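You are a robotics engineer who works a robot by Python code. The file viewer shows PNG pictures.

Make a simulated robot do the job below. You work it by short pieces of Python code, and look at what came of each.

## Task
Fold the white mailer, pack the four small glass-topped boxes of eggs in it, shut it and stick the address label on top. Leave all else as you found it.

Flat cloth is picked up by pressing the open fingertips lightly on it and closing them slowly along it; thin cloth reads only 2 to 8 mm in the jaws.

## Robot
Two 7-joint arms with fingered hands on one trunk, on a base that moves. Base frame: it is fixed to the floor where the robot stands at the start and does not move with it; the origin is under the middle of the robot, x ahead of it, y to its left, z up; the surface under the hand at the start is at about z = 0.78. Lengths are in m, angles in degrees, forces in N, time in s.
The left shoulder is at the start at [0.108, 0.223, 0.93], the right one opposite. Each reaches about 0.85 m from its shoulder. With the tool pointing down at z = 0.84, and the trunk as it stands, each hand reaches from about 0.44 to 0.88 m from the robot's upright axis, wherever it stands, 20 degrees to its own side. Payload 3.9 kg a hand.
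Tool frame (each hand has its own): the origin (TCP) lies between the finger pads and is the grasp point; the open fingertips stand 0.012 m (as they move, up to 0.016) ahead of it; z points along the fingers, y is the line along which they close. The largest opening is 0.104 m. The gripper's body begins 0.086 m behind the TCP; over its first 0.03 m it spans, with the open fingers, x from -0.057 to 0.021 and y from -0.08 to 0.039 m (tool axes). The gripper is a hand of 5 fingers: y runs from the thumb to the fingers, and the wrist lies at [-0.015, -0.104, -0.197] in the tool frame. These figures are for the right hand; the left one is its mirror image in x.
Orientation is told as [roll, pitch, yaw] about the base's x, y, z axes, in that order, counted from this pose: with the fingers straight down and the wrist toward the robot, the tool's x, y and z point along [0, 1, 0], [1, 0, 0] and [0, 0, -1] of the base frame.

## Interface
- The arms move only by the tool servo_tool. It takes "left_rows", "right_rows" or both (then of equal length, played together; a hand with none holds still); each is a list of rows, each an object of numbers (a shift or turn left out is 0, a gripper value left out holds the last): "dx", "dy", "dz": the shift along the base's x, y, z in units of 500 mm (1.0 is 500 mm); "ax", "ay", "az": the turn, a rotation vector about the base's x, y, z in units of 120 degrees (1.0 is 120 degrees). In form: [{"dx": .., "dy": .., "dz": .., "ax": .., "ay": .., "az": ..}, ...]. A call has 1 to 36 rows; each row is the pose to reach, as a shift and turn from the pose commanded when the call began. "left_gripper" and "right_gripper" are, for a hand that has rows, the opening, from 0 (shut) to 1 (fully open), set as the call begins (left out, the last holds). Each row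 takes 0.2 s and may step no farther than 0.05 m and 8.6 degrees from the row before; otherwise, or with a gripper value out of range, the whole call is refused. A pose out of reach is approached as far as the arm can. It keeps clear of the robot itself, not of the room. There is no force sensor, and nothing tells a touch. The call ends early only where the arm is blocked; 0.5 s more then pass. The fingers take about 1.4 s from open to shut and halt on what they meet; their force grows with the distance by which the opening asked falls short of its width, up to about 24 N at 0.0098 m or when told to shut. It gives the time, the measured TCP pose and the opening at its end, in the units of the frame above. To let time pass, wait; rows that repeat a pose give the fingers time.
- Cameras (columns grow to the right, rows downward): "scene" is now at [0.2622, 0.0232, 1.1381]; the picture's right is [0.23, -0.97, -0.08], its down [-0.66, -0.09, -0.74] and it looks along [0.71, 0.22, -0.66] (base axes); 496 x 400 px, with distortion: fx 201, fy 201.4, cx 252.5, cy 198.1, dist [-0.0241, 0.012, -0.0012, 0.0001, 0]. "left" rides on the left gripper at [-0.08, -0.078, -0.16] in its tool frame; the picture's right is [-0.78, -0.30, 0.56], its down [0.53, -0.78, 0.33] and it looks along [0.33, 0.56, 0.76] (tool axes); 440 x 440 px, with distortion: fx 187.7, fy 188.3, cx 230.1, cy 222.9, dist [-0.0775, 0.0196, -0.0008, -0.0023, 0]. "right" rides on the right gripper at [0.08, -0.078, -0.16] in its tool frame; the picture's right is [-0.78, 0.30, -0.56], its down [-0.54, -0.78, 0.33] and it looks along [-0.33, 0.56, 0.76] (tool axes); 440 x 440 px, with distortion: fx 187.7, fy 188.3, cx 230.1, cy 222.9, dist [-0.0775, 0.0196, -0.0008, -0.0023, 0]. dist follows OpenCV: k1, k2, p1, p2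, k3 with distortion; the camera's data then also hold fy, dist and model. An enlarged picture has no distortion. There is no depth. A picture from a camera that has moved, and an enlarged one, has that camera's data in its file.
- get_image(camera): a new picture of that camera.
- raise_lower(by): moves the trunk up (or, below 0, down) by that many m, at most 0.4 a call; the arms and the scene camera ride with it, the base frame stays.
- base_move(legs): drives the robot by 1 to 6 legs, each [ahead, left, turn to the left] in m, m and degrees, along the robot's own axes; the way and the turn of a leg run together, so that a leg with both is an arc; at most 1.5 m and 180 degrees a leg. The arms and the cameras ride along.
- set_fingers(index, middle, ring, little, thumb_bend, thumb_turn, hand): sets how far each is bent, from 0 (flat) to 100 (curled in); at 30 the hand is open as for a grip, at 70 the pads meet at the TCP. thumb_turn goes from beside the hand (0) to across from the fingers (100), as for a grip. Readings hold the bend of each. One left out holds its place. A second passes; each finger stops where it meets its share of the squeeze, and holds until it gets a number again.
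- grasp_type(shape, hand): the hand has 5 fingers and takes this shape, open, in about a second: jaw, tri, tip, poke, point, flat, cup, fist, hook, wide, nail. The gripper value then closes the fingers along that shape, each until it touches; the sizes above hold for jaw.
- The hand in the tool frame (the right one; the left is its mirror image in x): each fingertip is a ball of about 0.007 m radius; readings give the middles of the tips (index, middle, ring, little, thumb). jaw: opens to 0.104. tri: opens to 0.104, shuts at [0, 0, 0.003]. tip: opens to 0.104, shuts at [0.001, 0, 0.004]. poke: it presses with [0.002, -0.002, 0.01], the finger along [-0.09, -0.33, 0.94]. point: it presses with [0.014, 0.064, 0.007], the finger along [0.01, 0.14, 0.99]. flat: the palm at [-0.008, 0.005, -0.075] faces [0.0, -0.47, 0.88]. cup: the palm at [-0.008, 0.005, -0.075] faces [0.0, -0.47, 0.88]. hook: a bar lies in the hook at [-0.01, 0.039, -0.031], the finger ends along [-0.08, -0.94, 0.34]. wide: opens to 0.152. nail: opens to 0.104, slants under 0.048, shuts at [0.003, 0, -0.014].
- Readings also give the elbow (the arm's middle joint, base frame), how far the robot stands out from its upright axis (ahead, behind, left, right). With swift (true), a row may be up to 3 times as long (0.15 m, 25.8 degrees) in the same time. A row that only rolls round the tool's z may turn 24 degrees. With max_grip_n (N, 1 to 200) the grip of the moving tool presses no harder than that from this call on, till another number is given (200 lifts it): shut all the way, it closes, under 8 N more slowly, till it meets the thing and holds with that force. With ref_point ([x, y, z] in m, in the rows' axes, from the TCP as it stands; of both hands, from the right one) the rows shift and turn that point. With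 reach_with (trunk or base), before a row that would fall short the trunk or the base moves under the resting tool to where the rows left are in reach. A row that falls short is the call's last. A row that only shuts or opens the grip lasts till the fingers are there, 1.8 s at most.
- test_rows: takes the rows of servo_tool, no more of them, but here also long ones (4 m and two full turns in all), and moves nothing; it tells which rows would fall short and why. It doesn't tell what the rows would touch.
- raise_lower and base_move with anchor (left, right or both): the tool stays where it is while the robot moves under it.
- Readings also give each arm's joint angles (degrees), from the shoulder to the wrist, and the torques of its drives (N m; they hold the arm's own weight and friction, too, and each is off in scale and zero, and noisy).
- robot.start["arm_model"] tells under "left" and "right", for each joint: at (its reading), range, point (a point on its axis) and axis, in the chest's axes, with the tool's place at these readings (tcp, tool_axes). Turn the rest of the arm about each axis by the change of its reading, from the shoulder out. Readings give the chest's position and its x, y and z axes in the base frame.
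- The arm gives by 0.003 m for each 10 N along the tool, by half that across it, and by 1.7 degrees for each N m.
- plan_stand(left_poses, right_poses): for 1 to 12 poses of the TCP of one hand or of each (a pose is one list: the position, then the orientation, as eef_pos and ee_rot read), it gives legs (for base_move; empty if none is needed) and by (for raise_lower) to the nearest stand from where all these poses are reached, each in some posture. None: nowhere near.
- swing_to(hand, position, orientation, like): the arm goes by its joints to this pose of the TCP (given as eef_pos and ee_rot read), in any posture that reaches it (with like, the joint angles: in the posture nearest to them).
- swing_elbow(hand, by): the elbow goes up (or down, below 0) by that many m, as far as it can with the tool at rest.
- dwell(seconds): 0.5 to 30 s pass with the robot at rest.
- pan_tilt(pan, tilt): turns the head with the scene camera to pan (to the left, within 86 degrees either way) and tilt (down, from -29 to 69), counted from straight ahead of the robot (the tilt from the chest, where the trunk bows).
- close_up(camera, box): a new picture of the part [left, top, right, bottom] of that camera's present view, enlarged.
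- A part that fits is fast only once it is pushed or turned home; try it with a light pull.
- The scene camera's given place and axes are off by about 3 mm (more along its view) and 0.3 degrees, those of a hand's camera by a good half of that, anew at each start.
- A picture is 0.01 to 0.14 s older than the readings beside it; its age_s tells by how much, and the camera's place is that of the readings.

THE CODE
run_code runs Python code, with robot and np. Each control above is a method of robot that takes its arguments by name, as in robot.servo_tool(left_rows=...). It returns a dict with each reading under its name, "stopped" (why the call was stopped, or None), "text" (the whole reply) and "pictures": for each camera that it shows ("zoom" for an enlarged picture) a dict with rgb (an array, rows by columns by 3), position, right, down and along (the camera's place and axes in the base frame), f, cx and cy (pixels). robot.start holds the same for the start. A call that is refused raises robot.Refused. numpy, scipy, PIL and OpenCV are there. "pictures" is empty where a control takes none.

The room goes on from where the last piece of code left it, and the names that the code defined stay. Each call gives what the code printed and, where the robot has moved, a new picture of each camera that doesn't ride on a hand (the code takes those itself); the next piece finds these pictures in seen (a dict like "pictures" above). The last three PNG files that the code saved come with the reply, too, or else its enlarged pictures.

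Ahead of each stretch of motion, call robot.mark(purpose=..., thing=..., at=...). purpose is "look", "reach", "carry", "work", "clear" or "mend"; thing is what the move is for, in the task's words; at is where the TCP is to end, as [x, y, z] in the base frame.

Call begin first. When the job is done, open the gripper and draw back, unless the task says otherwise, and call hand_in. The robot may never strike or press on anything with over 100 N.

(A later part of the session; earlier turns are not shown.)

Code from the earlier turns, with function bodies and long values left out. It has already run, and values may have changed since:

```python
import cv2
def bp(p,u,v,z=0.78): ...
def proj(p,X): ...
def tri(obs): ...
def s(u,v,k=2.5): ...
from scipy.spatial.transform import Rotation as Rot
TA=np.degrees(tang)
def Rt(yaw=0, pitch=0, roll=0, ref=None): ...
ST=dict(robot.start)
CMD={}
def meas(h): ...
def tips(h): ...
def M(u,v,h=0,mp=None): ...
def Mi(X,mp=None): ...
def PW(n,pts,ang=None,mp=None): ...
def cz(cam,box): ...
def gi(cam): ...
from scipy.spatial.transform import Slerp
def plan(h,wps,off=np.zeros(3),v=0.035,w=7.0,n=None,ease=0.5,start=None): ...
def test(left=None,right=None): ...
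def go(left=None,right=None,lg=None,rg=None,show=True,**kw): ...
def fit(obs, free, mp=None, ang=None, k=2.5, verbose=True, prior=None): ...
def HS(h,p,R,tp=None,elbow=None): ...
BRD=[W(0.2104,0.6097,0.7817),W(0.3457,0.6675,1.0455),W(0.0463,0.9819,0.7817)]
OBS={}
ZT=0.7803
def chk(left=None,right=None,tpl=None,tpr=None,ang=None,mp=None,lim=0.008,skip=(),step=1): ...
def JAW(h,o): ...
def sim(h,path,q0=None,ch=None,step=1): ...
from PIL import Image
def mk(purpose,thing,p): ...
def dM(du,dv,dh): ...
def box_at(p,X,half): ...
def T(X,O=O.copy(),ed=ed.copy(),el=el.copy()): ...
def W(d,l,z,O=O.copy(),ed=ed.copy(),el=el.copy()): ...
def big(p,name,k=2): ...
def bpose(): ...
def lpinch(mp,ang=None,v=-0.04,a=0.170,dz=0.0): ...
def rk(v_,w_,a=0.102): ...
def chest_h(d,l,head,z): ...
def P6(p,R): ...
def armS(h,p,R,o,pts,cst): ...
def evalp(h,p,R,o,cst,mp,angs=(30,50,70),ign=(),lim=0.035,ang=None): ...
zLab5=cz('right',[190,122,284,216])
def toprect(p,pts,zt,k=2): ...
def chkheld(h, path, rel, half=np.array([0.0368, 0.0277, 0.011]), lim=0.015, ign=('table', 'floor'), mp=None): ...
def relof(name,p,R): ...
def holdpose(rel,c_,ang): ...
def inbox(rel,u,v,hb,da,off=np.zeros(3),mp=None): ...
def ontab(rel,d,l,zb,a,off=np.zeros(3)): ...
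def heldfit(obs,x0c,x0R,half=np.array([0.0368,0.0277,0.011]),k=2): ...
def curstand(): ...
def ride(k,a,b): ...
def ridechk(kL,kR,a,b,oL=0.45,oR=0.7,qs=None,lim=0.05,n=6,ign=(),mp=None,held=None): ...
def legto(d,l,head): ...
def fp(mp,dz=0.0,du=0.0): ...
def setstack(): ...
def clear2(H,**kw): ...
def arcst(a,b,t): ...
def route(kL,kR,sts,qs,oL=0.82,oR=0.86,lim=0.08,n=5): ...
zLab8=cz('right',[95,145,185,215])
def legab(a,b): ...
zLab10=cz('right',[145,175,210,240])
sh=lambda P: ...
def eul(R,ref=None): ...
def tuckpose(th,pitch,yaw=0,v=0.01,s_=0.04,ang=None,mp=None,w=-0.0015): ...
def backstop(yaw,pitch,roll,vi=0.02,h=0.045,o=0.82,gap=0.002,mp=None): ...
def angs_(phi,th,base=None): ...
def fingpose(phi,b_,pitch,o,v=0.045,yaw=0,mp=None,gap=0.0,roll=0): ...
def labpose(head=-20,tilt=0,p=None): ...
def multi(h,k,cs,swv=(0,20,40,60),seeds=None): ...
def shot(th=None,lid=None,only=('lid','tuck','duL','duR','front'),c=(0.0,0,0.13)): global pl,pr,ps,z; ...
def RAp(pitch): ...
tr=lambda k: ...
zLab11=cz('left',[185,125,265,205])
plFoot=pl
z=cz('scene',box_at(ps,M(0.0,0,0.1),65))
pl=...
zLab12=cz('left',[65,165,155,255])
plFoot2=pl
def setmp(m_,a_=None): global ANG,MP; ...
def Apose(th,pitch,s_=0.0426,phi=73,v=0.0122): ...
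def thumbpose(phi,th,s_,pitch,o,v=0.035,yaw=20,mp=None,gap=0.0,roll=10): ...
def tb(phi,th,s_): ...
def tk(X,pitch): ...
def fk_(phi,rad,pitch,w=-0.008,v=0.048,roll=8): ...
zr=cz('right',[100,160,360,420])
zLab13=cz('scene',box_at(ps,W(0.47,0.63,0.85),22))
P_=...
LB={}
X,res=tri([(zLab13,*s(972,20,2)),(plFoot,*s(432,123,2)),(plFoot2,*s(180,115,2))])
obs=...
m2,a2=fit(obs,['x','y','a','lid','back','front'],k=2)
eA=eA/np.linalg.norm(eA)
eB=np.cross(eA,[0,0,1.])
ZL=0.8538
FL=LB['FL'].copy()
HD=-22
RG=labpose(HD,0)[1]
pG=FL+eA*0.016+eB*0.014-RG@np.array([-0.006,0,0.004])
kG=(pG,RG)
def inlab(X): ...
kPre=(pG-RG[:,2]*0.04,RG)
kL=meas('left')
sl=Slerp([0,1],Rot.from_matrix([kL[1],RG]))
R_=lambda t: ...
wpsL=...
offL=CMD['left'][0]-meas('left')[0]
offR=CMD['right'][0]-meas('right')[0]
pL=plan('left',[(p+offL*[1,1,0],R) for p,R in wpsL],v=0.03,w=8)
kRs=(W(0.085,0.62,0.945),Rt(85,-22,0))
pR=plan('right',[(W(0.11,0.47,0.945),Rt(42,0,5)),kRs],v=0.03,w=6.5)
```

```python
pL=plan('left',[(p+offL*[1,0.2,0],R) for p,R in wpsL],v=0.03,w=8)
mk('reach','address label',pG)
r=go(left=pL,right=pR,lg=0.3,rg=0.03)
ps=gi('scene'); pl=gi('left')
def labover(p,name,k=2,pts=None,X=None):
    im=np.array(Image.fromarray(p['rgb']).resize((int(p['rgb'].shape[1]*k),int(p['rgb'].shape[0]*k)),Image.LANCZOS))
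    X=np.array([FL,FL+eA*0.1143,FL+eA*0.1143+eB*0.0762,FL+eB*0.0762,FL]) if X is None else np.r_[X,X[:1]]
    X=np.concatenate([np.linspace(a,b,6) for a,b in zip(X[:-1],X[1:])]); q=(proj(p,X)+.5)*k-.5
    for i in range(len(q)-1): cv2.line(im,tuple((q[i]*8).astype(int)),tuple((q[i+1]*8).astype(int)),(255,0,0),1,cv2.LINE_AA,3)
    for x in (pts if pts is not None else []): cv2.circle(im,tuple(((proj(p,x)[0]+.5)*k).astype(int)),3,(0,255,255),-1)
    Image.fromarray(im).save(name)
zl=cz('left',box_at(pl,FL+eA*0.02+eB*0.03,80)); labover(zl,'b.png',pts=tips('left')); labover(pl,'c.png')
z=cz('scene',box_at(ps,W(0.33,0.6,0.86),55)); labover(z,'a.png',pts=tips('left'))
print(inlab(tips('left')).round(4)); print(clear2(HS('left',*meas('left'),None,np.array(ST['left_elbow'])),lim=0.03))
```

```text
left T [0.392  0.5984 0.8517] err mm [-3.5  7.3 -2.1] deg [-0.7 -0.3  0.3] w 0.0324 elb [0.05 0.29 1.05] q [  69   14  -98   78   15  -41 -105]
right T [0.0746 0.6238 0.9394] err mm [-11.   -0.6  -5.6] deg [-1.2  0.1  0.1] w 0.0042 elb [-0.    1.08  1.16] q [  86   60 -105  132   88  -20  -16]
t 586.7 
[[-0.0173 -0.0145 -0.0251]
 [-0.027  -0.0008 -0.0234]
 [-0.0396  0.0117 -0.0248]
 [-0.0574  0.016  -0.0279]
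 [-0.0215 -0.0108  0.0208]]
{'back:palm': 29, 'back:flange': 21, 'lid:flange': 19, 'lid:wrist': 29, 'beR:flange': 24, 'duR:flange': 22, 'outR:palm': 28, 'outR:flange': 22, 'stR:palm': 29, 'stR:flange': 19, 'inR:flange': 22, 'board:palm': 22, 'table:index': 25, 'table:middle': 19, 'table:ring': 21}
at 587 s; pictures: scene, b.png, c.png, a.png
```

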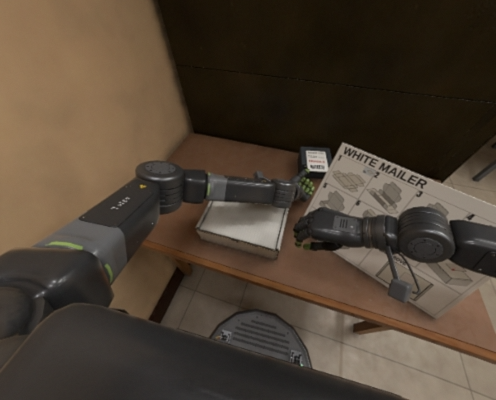

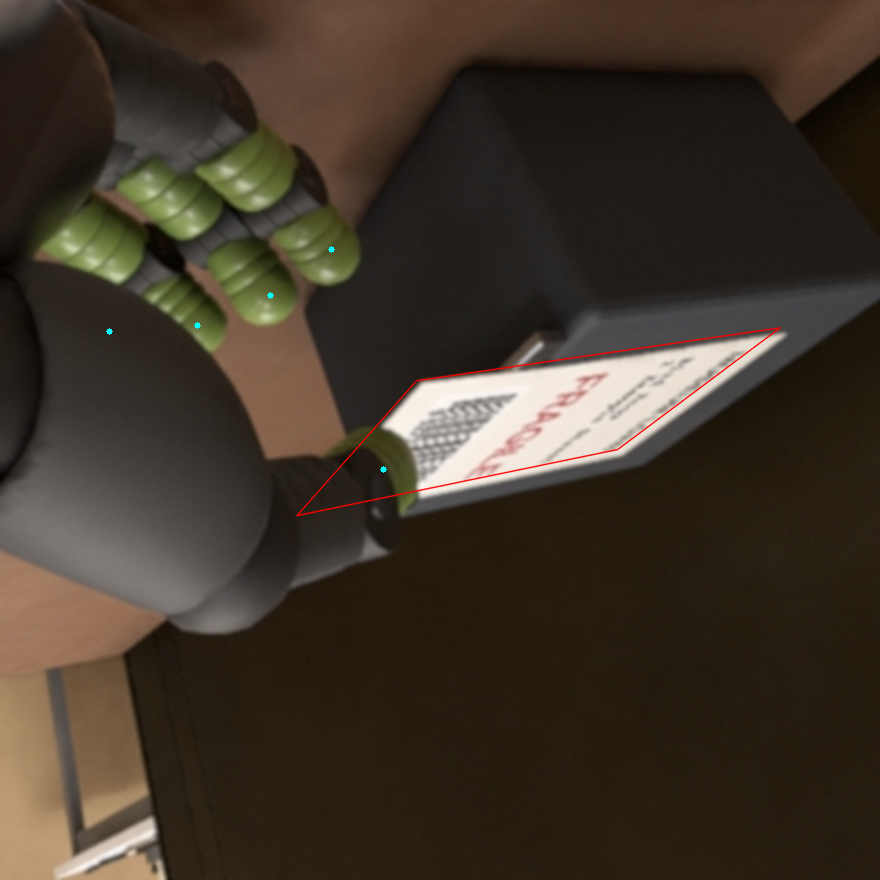

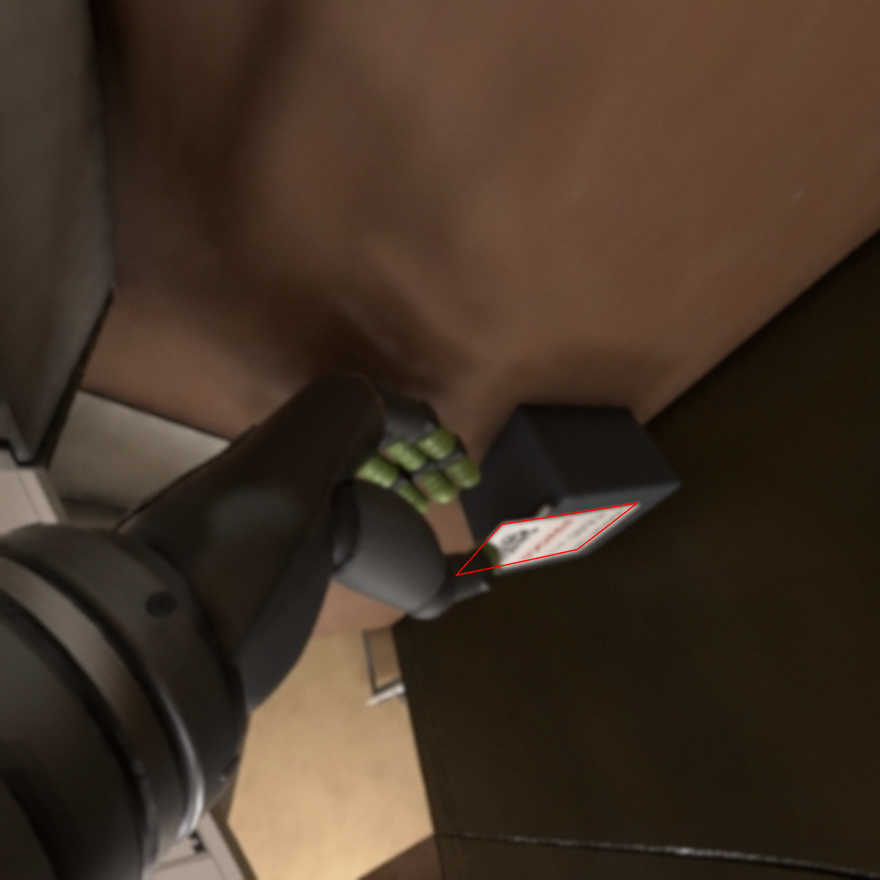

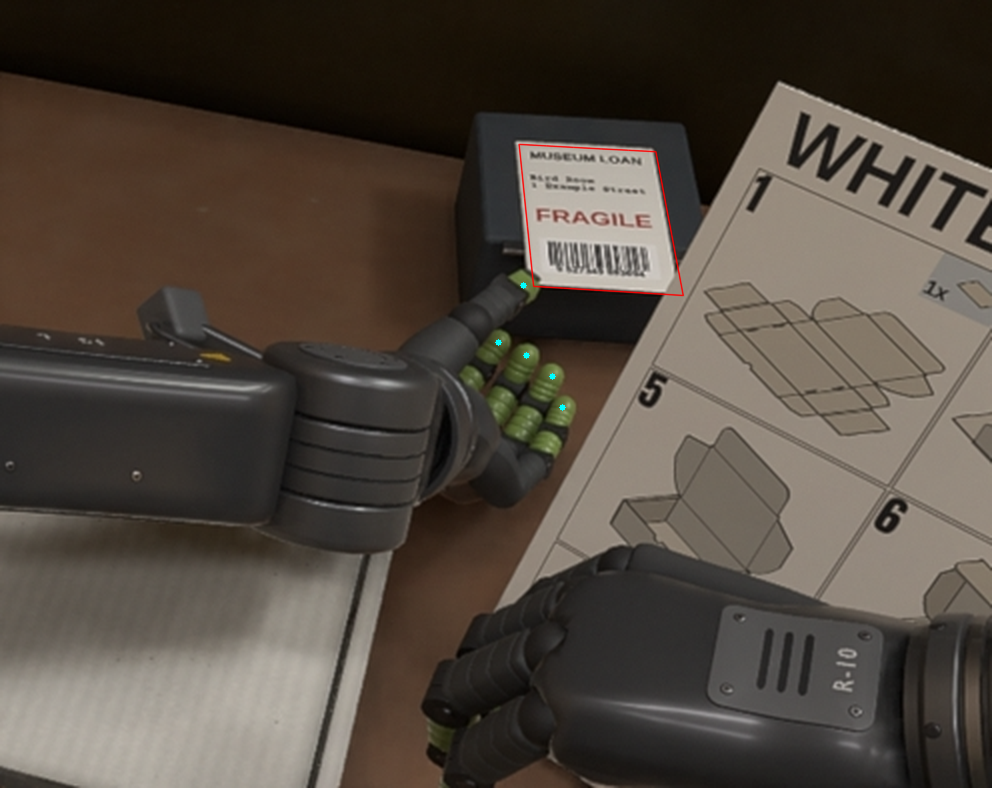

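```python
offL=CMD['left'][0]-meas('left')[0]
tgt=pG+np.array([0,0,0.0005])-eA*0.0005
pth=plan('left',[(tgt+offL,CMD['left'][1])],v=0.014)
r=go(left=pth); print(inlab(tips('left')).round(4))
pl=gi('left'); zl=cz('left',box_at(pl,FL+eA*0.02+eB*0.03,80)); labover(zl,'b.png',pts=tips('left'))
ps=gi('scene'); z=cz('scene',box_at(ps,W(0.4,0.62,0.86),35)); labover(z,'a.png',pts=tips('left'))
```

```text
left T [0.4293 0.6226 0.8571] err mm [-5.4  4.6  0.7] deg [-0.8 -0.4  0.2] w 0.0324 elb [0.07 0.33 1.06] q [  71    7  -99   65   22  -36 -109]
right T [0.0744 0.6239 0.9394] err mm [-11.2  -0.6  -5.6] deg [-1.2  0.1  0.1] w 0.0042 elb [-0.    1.08  1.16] q [  86   60 -105  133   88  -20  -16]
t 588.1 
[[ 0.0142  0.0169 -0.0197]
 [ 0.0044  0.0306 -0.018 ]
 [-0.0081  0.0431 -0.0194]
 [-0.026   0.0473 -0.0225]
 [ 0.0099  0.0205  0.0262]]
at 588 s; pictures: scene, b.png, a.png
```

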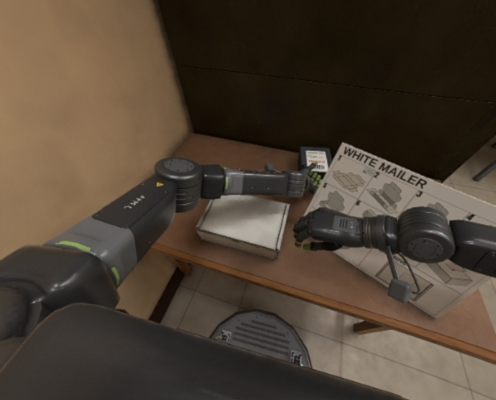

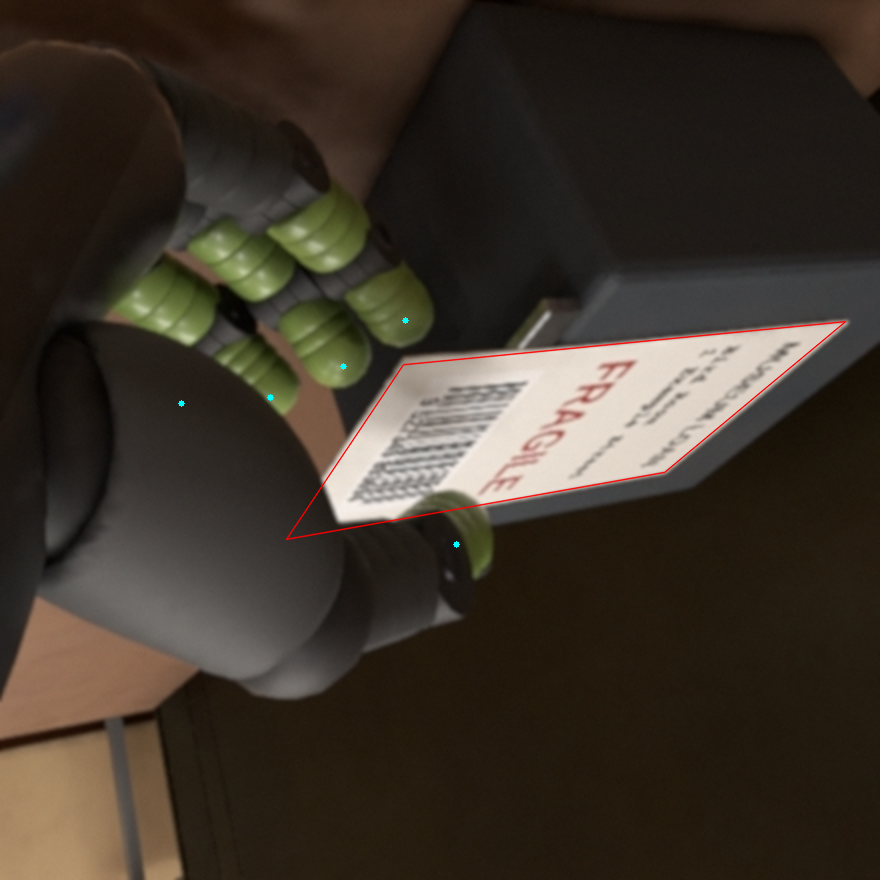

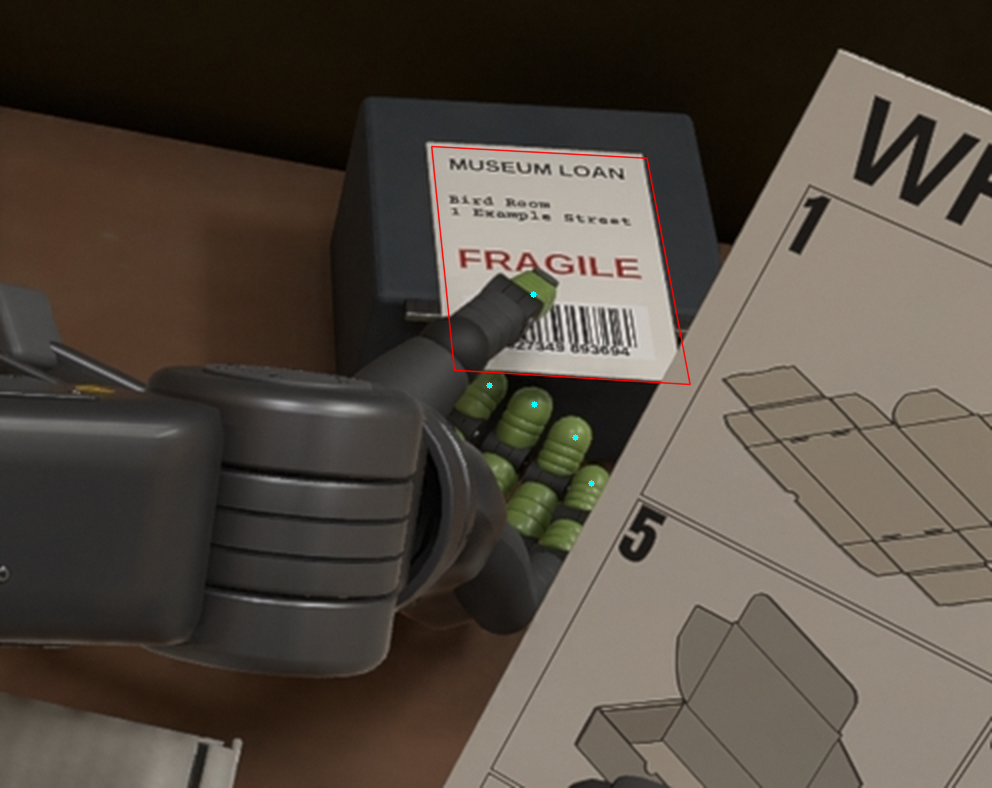

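```python
k=CMD['left']; k2=(k[0]+eA*0.002+np.array([0,0,-0.003]),k[1])
r=go(left=[k2]*6,lg=0.0,max_grip_n=10); print(inlab(tips('left')).round(4),ST['left_bend'])
pl=gi('left'); zl=cz('left',box_at(pl,FL+eA*0.03+eB*0.03,80)); labover(zl,'b.png',pts=tips('left'))
ps=gi('scene'); z=cz('scene',box_at(ps,W(0.4,0.62,0.86),35)); labover(z,'a.png',pts=tips('left'))
```

```text
left T [0.431  0.6225 0.8521] err mm [-5.7  4.3 -1.3] deg [-0.8 -0.4  0.4] w 0.0001 elb [0.07 0.33 1.06] q [  71    7  -99   64   22  -35 -109]
right T [0.0743 0.6239 0.9395] err mm [-11.3  -0.6  -5.5] deg [-1.1  0.   0.1] w 0.0042 elb [-0.    1.08  1.16] q [  86   60 -105  133   88  -20  -16]
t 589.9 
[[ 0.0161  0.0164 -0.0061]
 [ 0.0063  0.0311 -0.0055]
 [-0.0066  0.0422 -0.0043]
 [-0.0242  0.0484 -0.0073]
 [ 0.0113  0.0213  0.0077]] [70.0, 71.0, 71.0, 71.0, 70.0, 100.0]
at 590 s; pictures: scene, b.png, a.png
```

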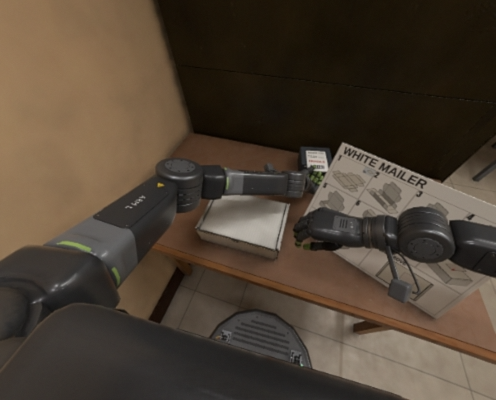

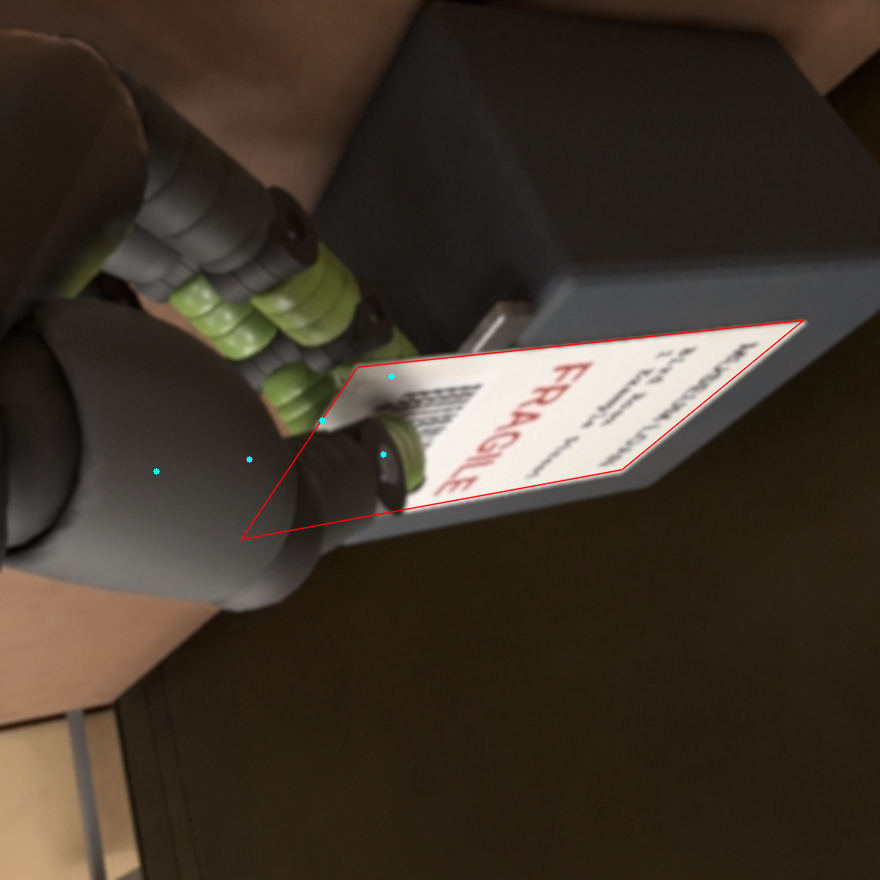

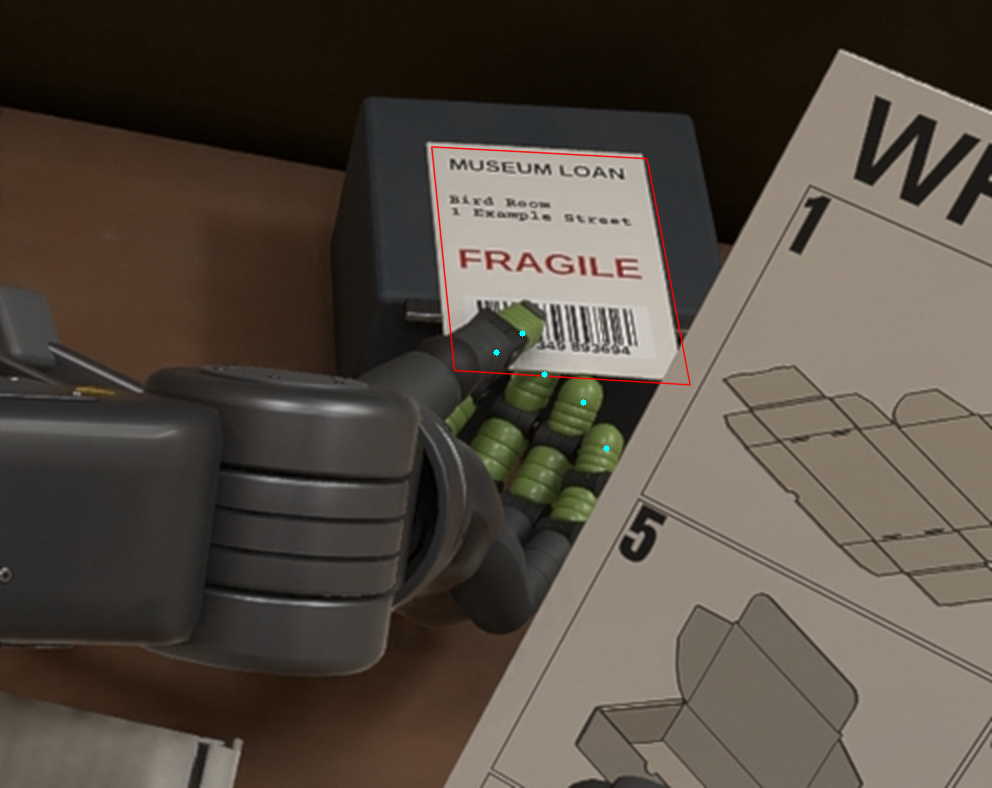

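```python
k=CMD['left']; pth=plan('left',[(k[0]+np.array([0,0,0.03])-eB*0.003,k[1])],v=0.008)
mk('carry','address label',M(-0.04,0.02,0.13))
r=go(left=pth); print(inlab(tips('left')).round(4),ST['left_bend'])
pl=gi('left'); zl=cz('left',box_at(pl,FL+eA*0.04+eB*0.03+[0,0,0.02],80)); big(zl,'b.png',2)
ps=gi('scene'); z=cz('scene',box_at(ps,W(0.42,0.62,0.87),35)); labover(z,'a.png')
```

```text
left T [0.4319 0.6192 0.8793] err mm [-4.1  4.2 -4.1] deg [-0.6  0.2  0.2] w 0.0001 elb [0.07 0.32 1.08] q [  74    9  -99   69   26  -38 -110]
right T [0.0764 0.6242 0.9398] err mm [-9.4 -1.5 -5.2] deg [-1.   0.1  0.2] w 0.0042 elb [-0.    1.08  1.16] q [  86   60 -105  133   87  -21  -16]
t 591.3 
[[ 0.02    0.0152  0.0089]
 [ 0.0073  0.0284  0.0209]
 [-0.0058  0.0376  0.0282]
 [-0.0234  0.0452  0.0245]
 [ 0.0113  0.0162  0.0251]] [58.0, 71.0, 72.0, 72.0, 74.0, 100.0]
at 591 s; pictures: scene, b.png, a.png
```

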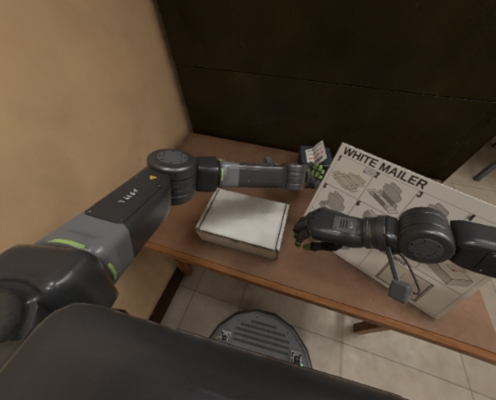

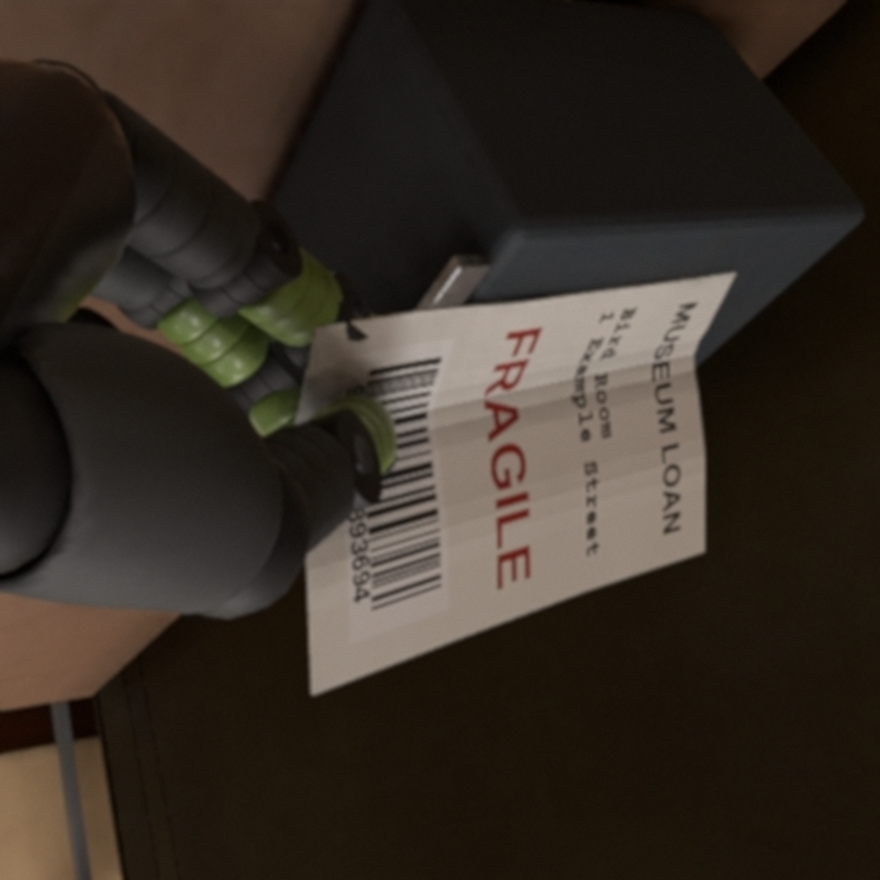

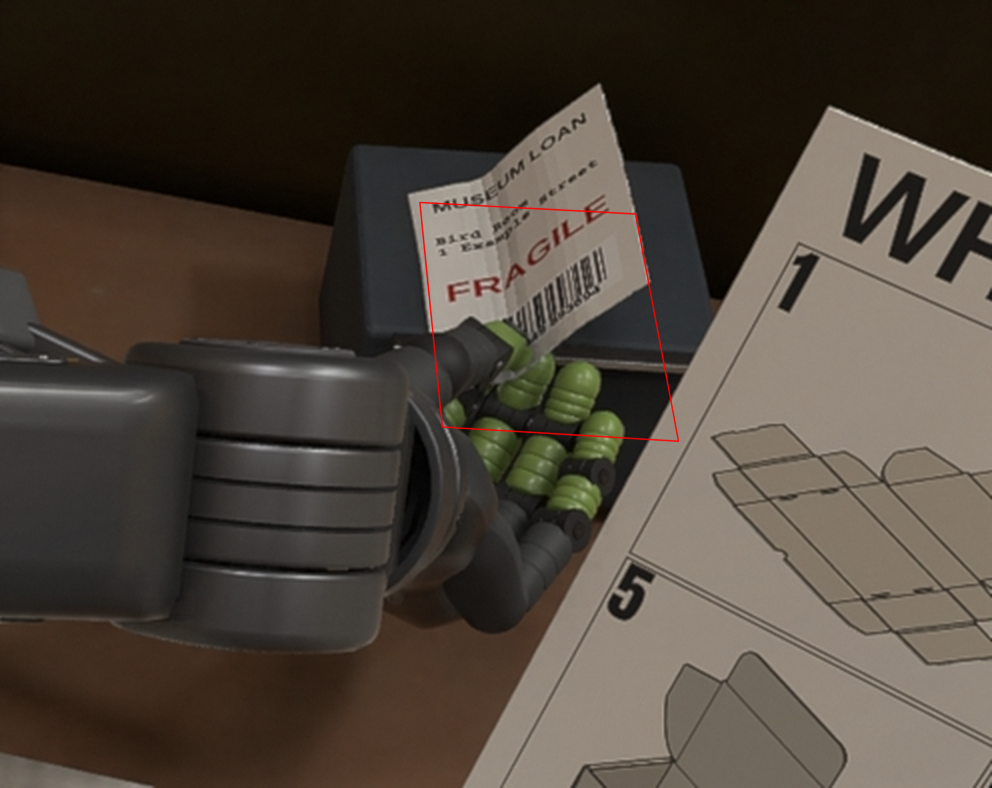

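```python
zl2=cz('left',[190,170,370,350]); big(zl2,'a.png',2)
z2=cz('scene',box_at(ps,W(0.45,0.63,0.86),22)); big(z2,'b.png',2)
pr=gi('right'); big(pr,'c.png',2)
print(ST['left_joint torques'] if 'left_joint torques' in ST else [k for k in ST])
X,res=tri([(zl,*s(736,272,2)),(z,*s(409,194,2))]); print('BL',inlab(X).round(4),res)
X,res=tri([(zl,*s(706,551,2)),(z,*s(600,84,2))]); print('BR',inlab(X).round(4),res)
X,res=tri([(zl,*s(312,695,2)),(z,*s(650,282,2))]); print('FR',inlab(X).round(4),res)
X,res=tri([(zl,*s(862,212,2)),(z,*s(355,146,2))]); print('disp back left top',inlab(X).round(4),res)
X,res=tri([(zl,*s(517,230,2)),(z,*s(368,335,2))]); print('disp front left top',inlab(X).round(4),res)
X,res=tri([(zLab13,*s(208,92,2)),(zLab11,*s(160,655,2)),(zLab12,*s(94,700,2))]); print('was back left top',inlab(X).round(4),res)
X,res=tri([(zLab13,*s(232,410,2)),(zLab11,*s(462,465,2)),(zLab12,*s(527,420,2))]); print('was front left top',inlab(X).round(4),res)
```

```text
[24.48, -0.94, 10.0, 1.45, -1.94, 0.5, -0.2]
BL [ 0.1118 -0.005   0.0056] [0.0003, 0.0003]
BR [0.1173 0.0507 0.0517] [0.0001, 0.0001]
FR [0.0037 0.0503 0.0628] [0.0002, 0.0002]
disp back left top [ 0.1423 -0.0219  0.0017] [0.0001, 0.0001]
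disp front left top [ 0.0364 -0.0234  0.0066] [0.001, 0.001]
was back left top [ 0.1389 -0.0225  0.0009] [0.0002, 0.001, 0.0008]
was front left top [ 0.0324 -0.0225  0.0011] [0.0006, 0.0013, 0.0011]
at 591 s; pictures: a.png, b.png, c.png
```

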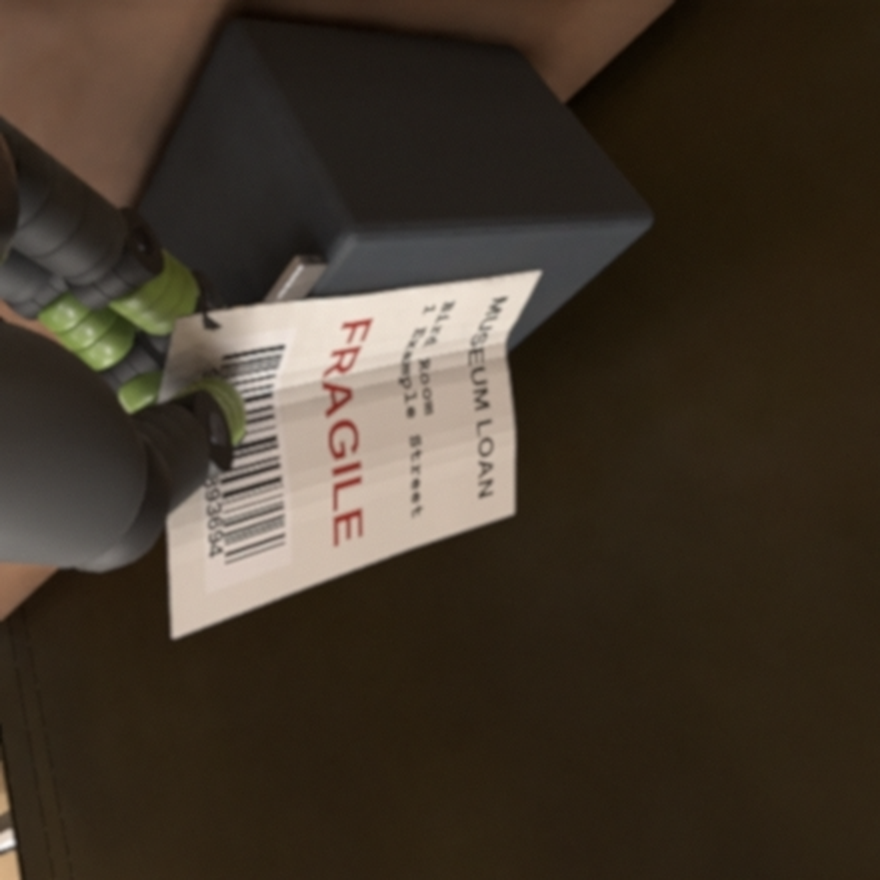

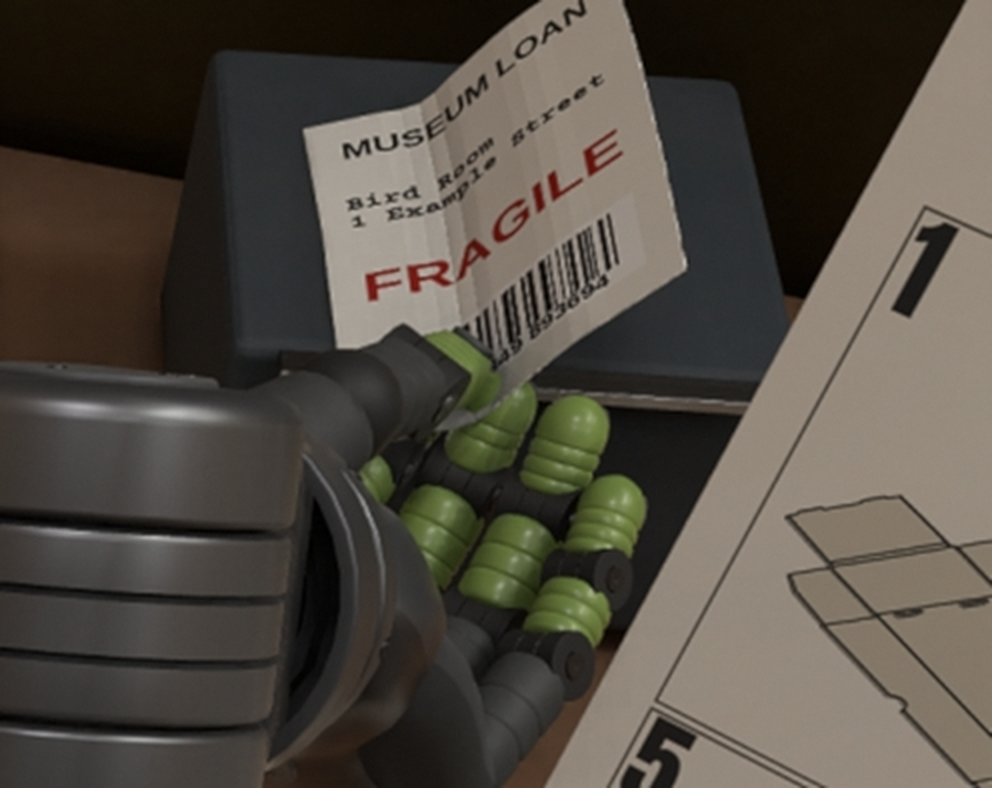

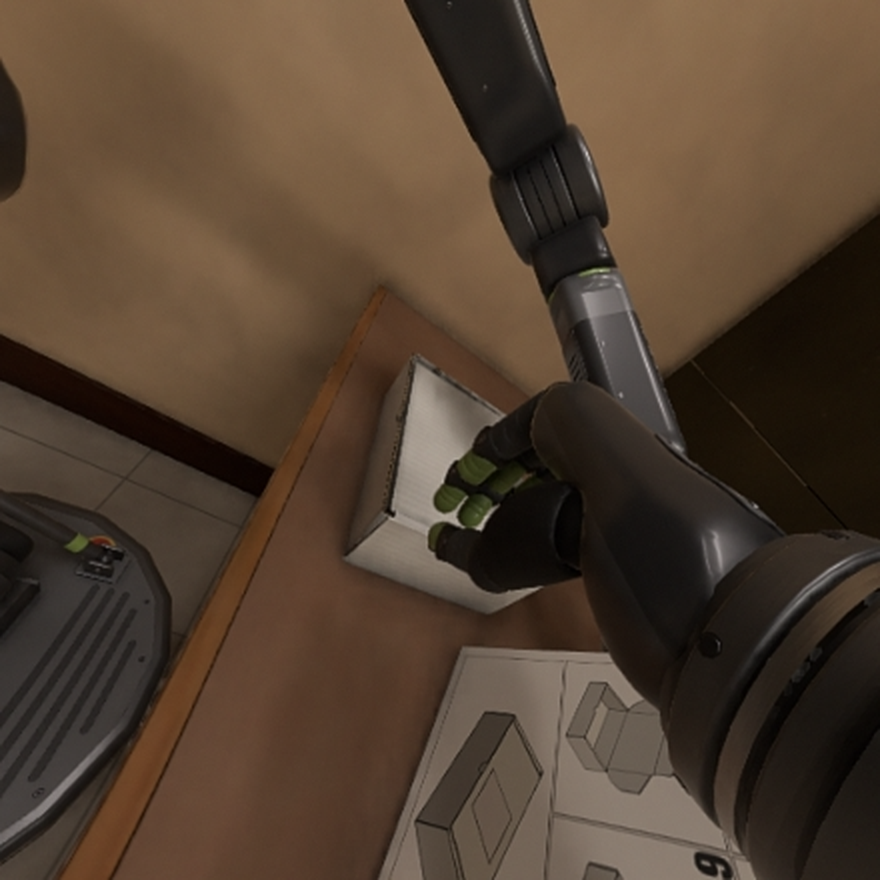

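```python
k=CMD['left']; pth=[(k[0]+np.array([0,0,-0.005])-eA*0.001,k[1]),(k[0]+np.array([0,0,-0.009])-eA*0.005,k[1]),(k[0]+np.array([0,0,-0.010])-eA*0.010,k[1]),(k[0]+np.array([0,0,-0.009])-eA*0.014,k[1])]
mk('mend','address label',pth[-1][0])
r=go(left=pth); print(inlab(tips('left')).round(4),ST['left_bend'])
pl=gi('left'); zl=cz('left',[190,170,370,350]); big(zl,'b.png',2)
ps=gi('scene'); z=cz('scene',box_at(ps,W(0.45,0.63,0.86),22)); labover(z,'a.png')
```

```text
left T [0.4175 0.6204 0.8746] err mm [-4.3  6.1  0.2] deg [-0.6 -0.3  0.3] w 0.0001 elb [0.07 0.32 1.07] q [  73    9  -99   71   22  -40 -108]
right T [0.0759 0.6238 0.9393] err mm [-9.8 -1.  -5.7] deg [-1.1  0.1  0.2] w 0.0042 elb [-0.    1.08  1.16] q [  86   60 -105  132   88  -20  -17]
t 592.5 
[[ 0.0037  0.0116  0.0127]
 [-0.007   0.0278  0.0155]
 [-0.0201  0.0358  0.0234]
 [-0.0377  0.0434  0.0195]
 [-0.0019  0.0151  0.0231]] [66.0, 70.0, 72.0, 72.0, 73.0, 100.0]
at 593 s; pictures: scene, b.png, a.png
```

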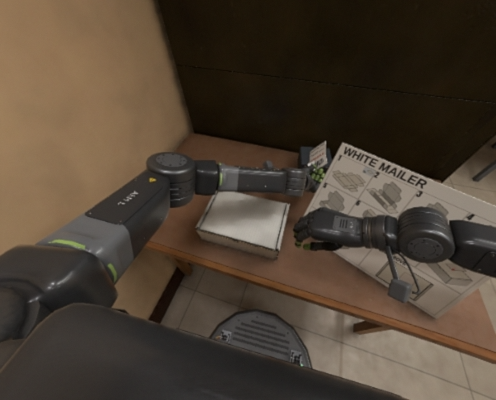

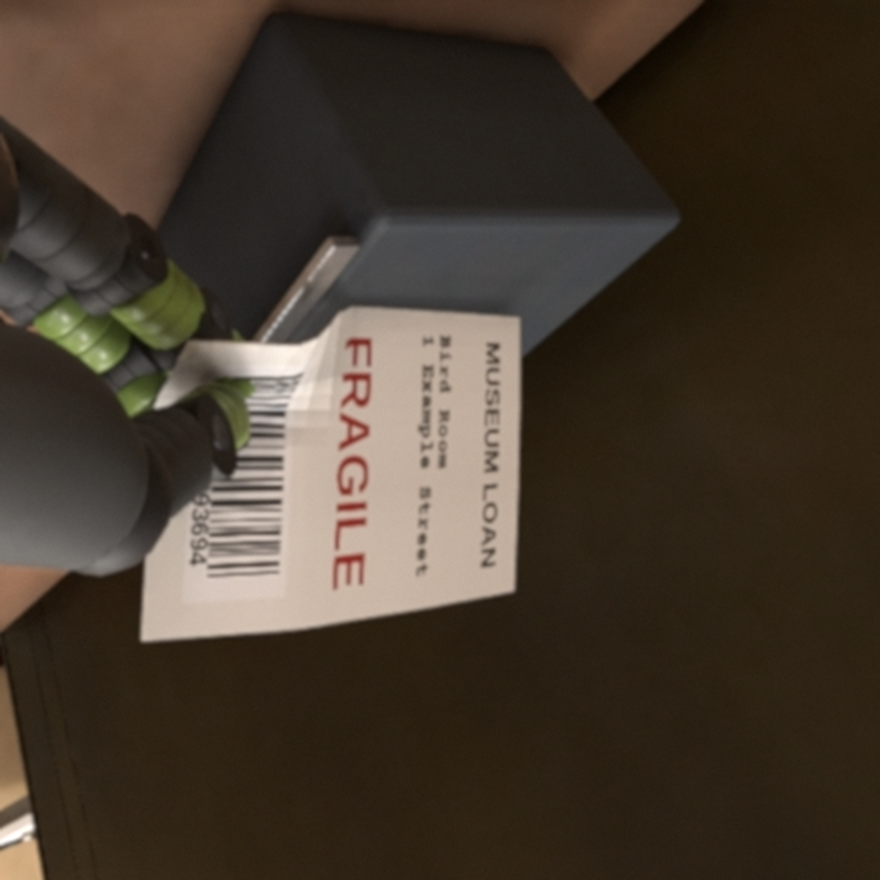

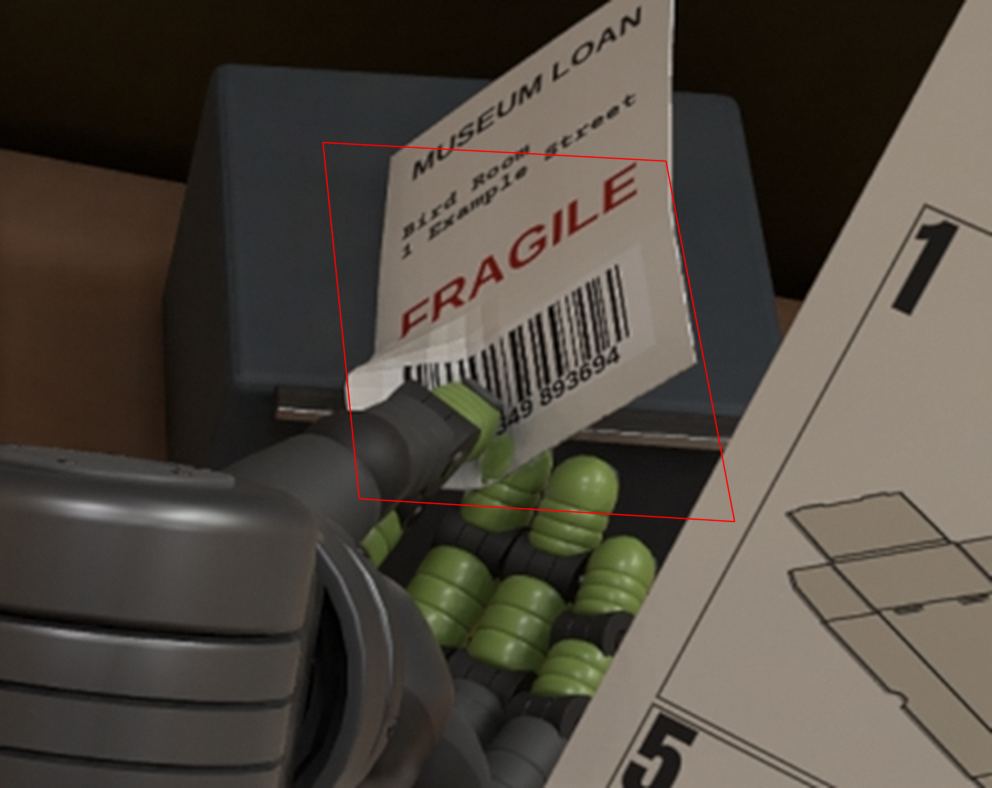

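```python
z=cz('scene',box_at(ps,W(0.46,0.635,0.885),22)); big(z,'a.png',2)
zl=cz('left',[200,205,330,335]); big(zl,'b.png',2)
```

```text
at 593 s; pictures: a.png, b.png
```

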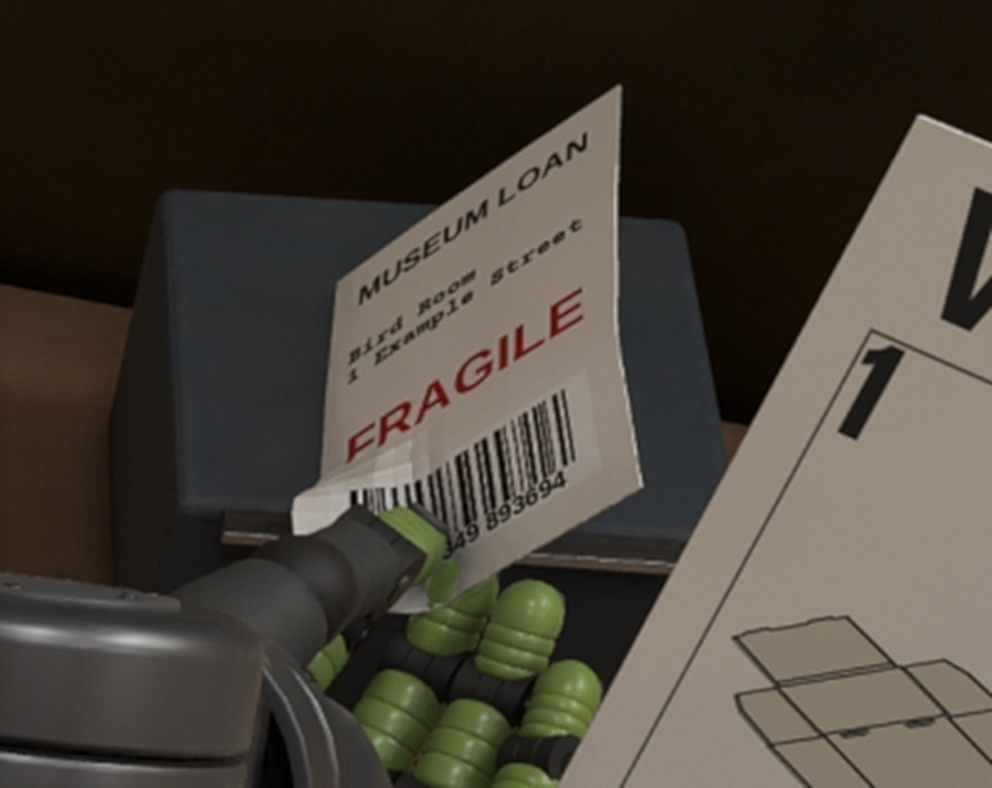

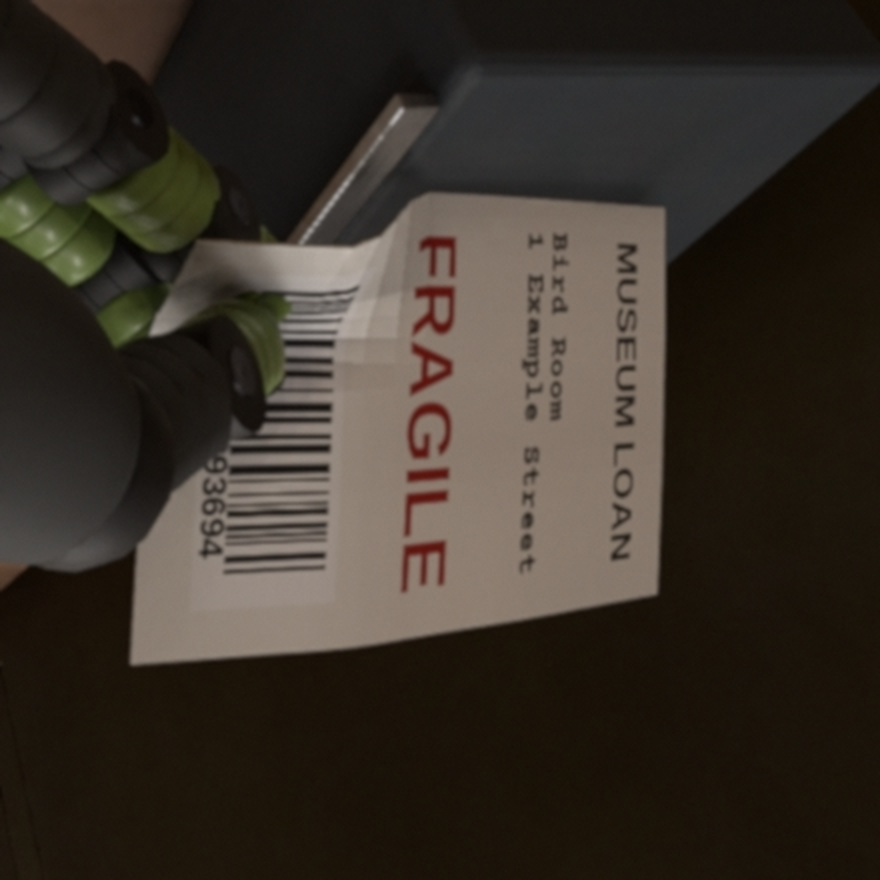

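```python
HC={}
for n_,a_,b_ in[('BL',(665,208),(338,280)),('BR',(657,595),(621,86)),('FR',(131,663),(641,487)),('L1',(428,193),(322,484)),('L2',(355,246),(294,499)),('R1',(360,647),(618,345))]:
    X,res=tri([(zl,*s(*a_,2)),(z,*s(*b_,2))]); HC[n_]=X; print(n_,inlab(X).round(4),res)
print(np.linalg.norm(HC['BL']-HC['BR']),np.linalg.norm(HC['FR']-HC['BR']))
X=np.array([HC[n_] for n_ in('BL','BR','FR','L1','R1')]); c_=X.mean(0); nn=np.linalg.svd(X-c_)[2][2]; nn*=np.sign(nn[2]); print('normal',inlab(FL+nn)-[0,0,ZL],((X-c_)@nn).round(4))
p,R=meas('left'); print('normal in tool',(nn@R).round(3)); print('tips off plane',((tips('left')-c_)@nn).round(4))
print(np.round(ST['left_fingertips'],4))
```

```text
BL [0.1025 0.0137 0.006 ] [0.0009, 0.0009]
BR [0.0938 0.0576 0.0674] [0.0004, 0.0004]
FR [-0.0185  0.0501  0.0577] [0.0007, 0.0007]
L1 [0.039  0.0058 0.0033] [0.0001, 0.0001]
L2 [ 0.0124 -0.0054  0.0202] [0.0019, 0.0019]
R1 [0.0191 0.0487 0.063 ] [0.0012, 0.0012]
0.07599659238196252 0.11297798763376374
normal [ 0.0254 -0.7988 -0.2528] [-0.0016  0.     -0.0026  0.0015  0.0026]
normal in tool [-0.676 -0.609 -0.415]
tips off plane [ 0.0016 -0.0099 -0.0119 -0.0208  0.0049]
[[-0.0071  0.0081  0.0043]
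 [ 0.0123  0.0054  0.0044]
 [ 0.0263 -0.0025 -0.002 ]
 [ 0.0424  0.0014 -0.0124]
 [-0.001  -0.0023  0.0017]]
at 593 s; pictures: none, as the robot has not moved
```

```python
pics=[(n_,v_) for n_,v_ in globals().items() if isinstance(v_,dict) and 'rgb' in v_ and 'position' in v_]
o=BRD[0]; e1=BRD[2]-o; L1=np.linalg.norm(e1); e1=e1/L1; e2=BRD[1]-o; e2=e2-e1*(e2@e1); L2=np.linalg.norm(e2); e2/=L2
def rectify(p,a0=0,a1=None,b0=0,b1=None,res=2400):
    a1=L1 if a1 is None else a1; b1=L2 if b1 is None else b1
    A,B=np.meshgrid(np.arange(a0,a1,1/res),np.arange(b1,b0,-1/res)); X=o+A[...,None]*e1+B[...,None]*e2
    q=proj(p,X.reshape(-1,3)).reshape(*A.shape,2).astype(np.float32); return cv2.remap(p['rgb'],q[...,0],q[...,1],cv2.INTER_CUBIC)
cen=o+e1*L1*0.87+e2*L2*0.2; good=[]
for n_,p_ in pics:
    D=cen-p_['position']
    if D@p_['along']>0.1:
        q=proj(p_,cen)[0]; H_,W_=p_['rgb'].shape[:2]
        if 20<q[0]<W_-20 and 20<q[1]<H_-20: good.append((round(p_['f']/np.linalg.norm(D)),n_))
print(sorted(good)[::-1][:8])
zb=cz('scene',box_at(ps,o+e1*L1*0.72+e2*L2*0.2,45)); Image.fromarray(rectify(zb,L1*0.48,L1,0,L2*0.5,4000)).save('a.png')
Image.fromarray(rectify(globals()[sorted(good)[-1][1]],L1*0.48,L1,0,L2*0.5,4000)).save('b.png')
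```

```text
[(598, 'ZR3'), (596, 'cR3'), (469, 'cS1'), (394, 'cR0'), (330, 'prB'), (281, 'ps'), (266, 'plFoot2'), (239, 'sc')]
at 593 s; pictures: a.png, b.png
```

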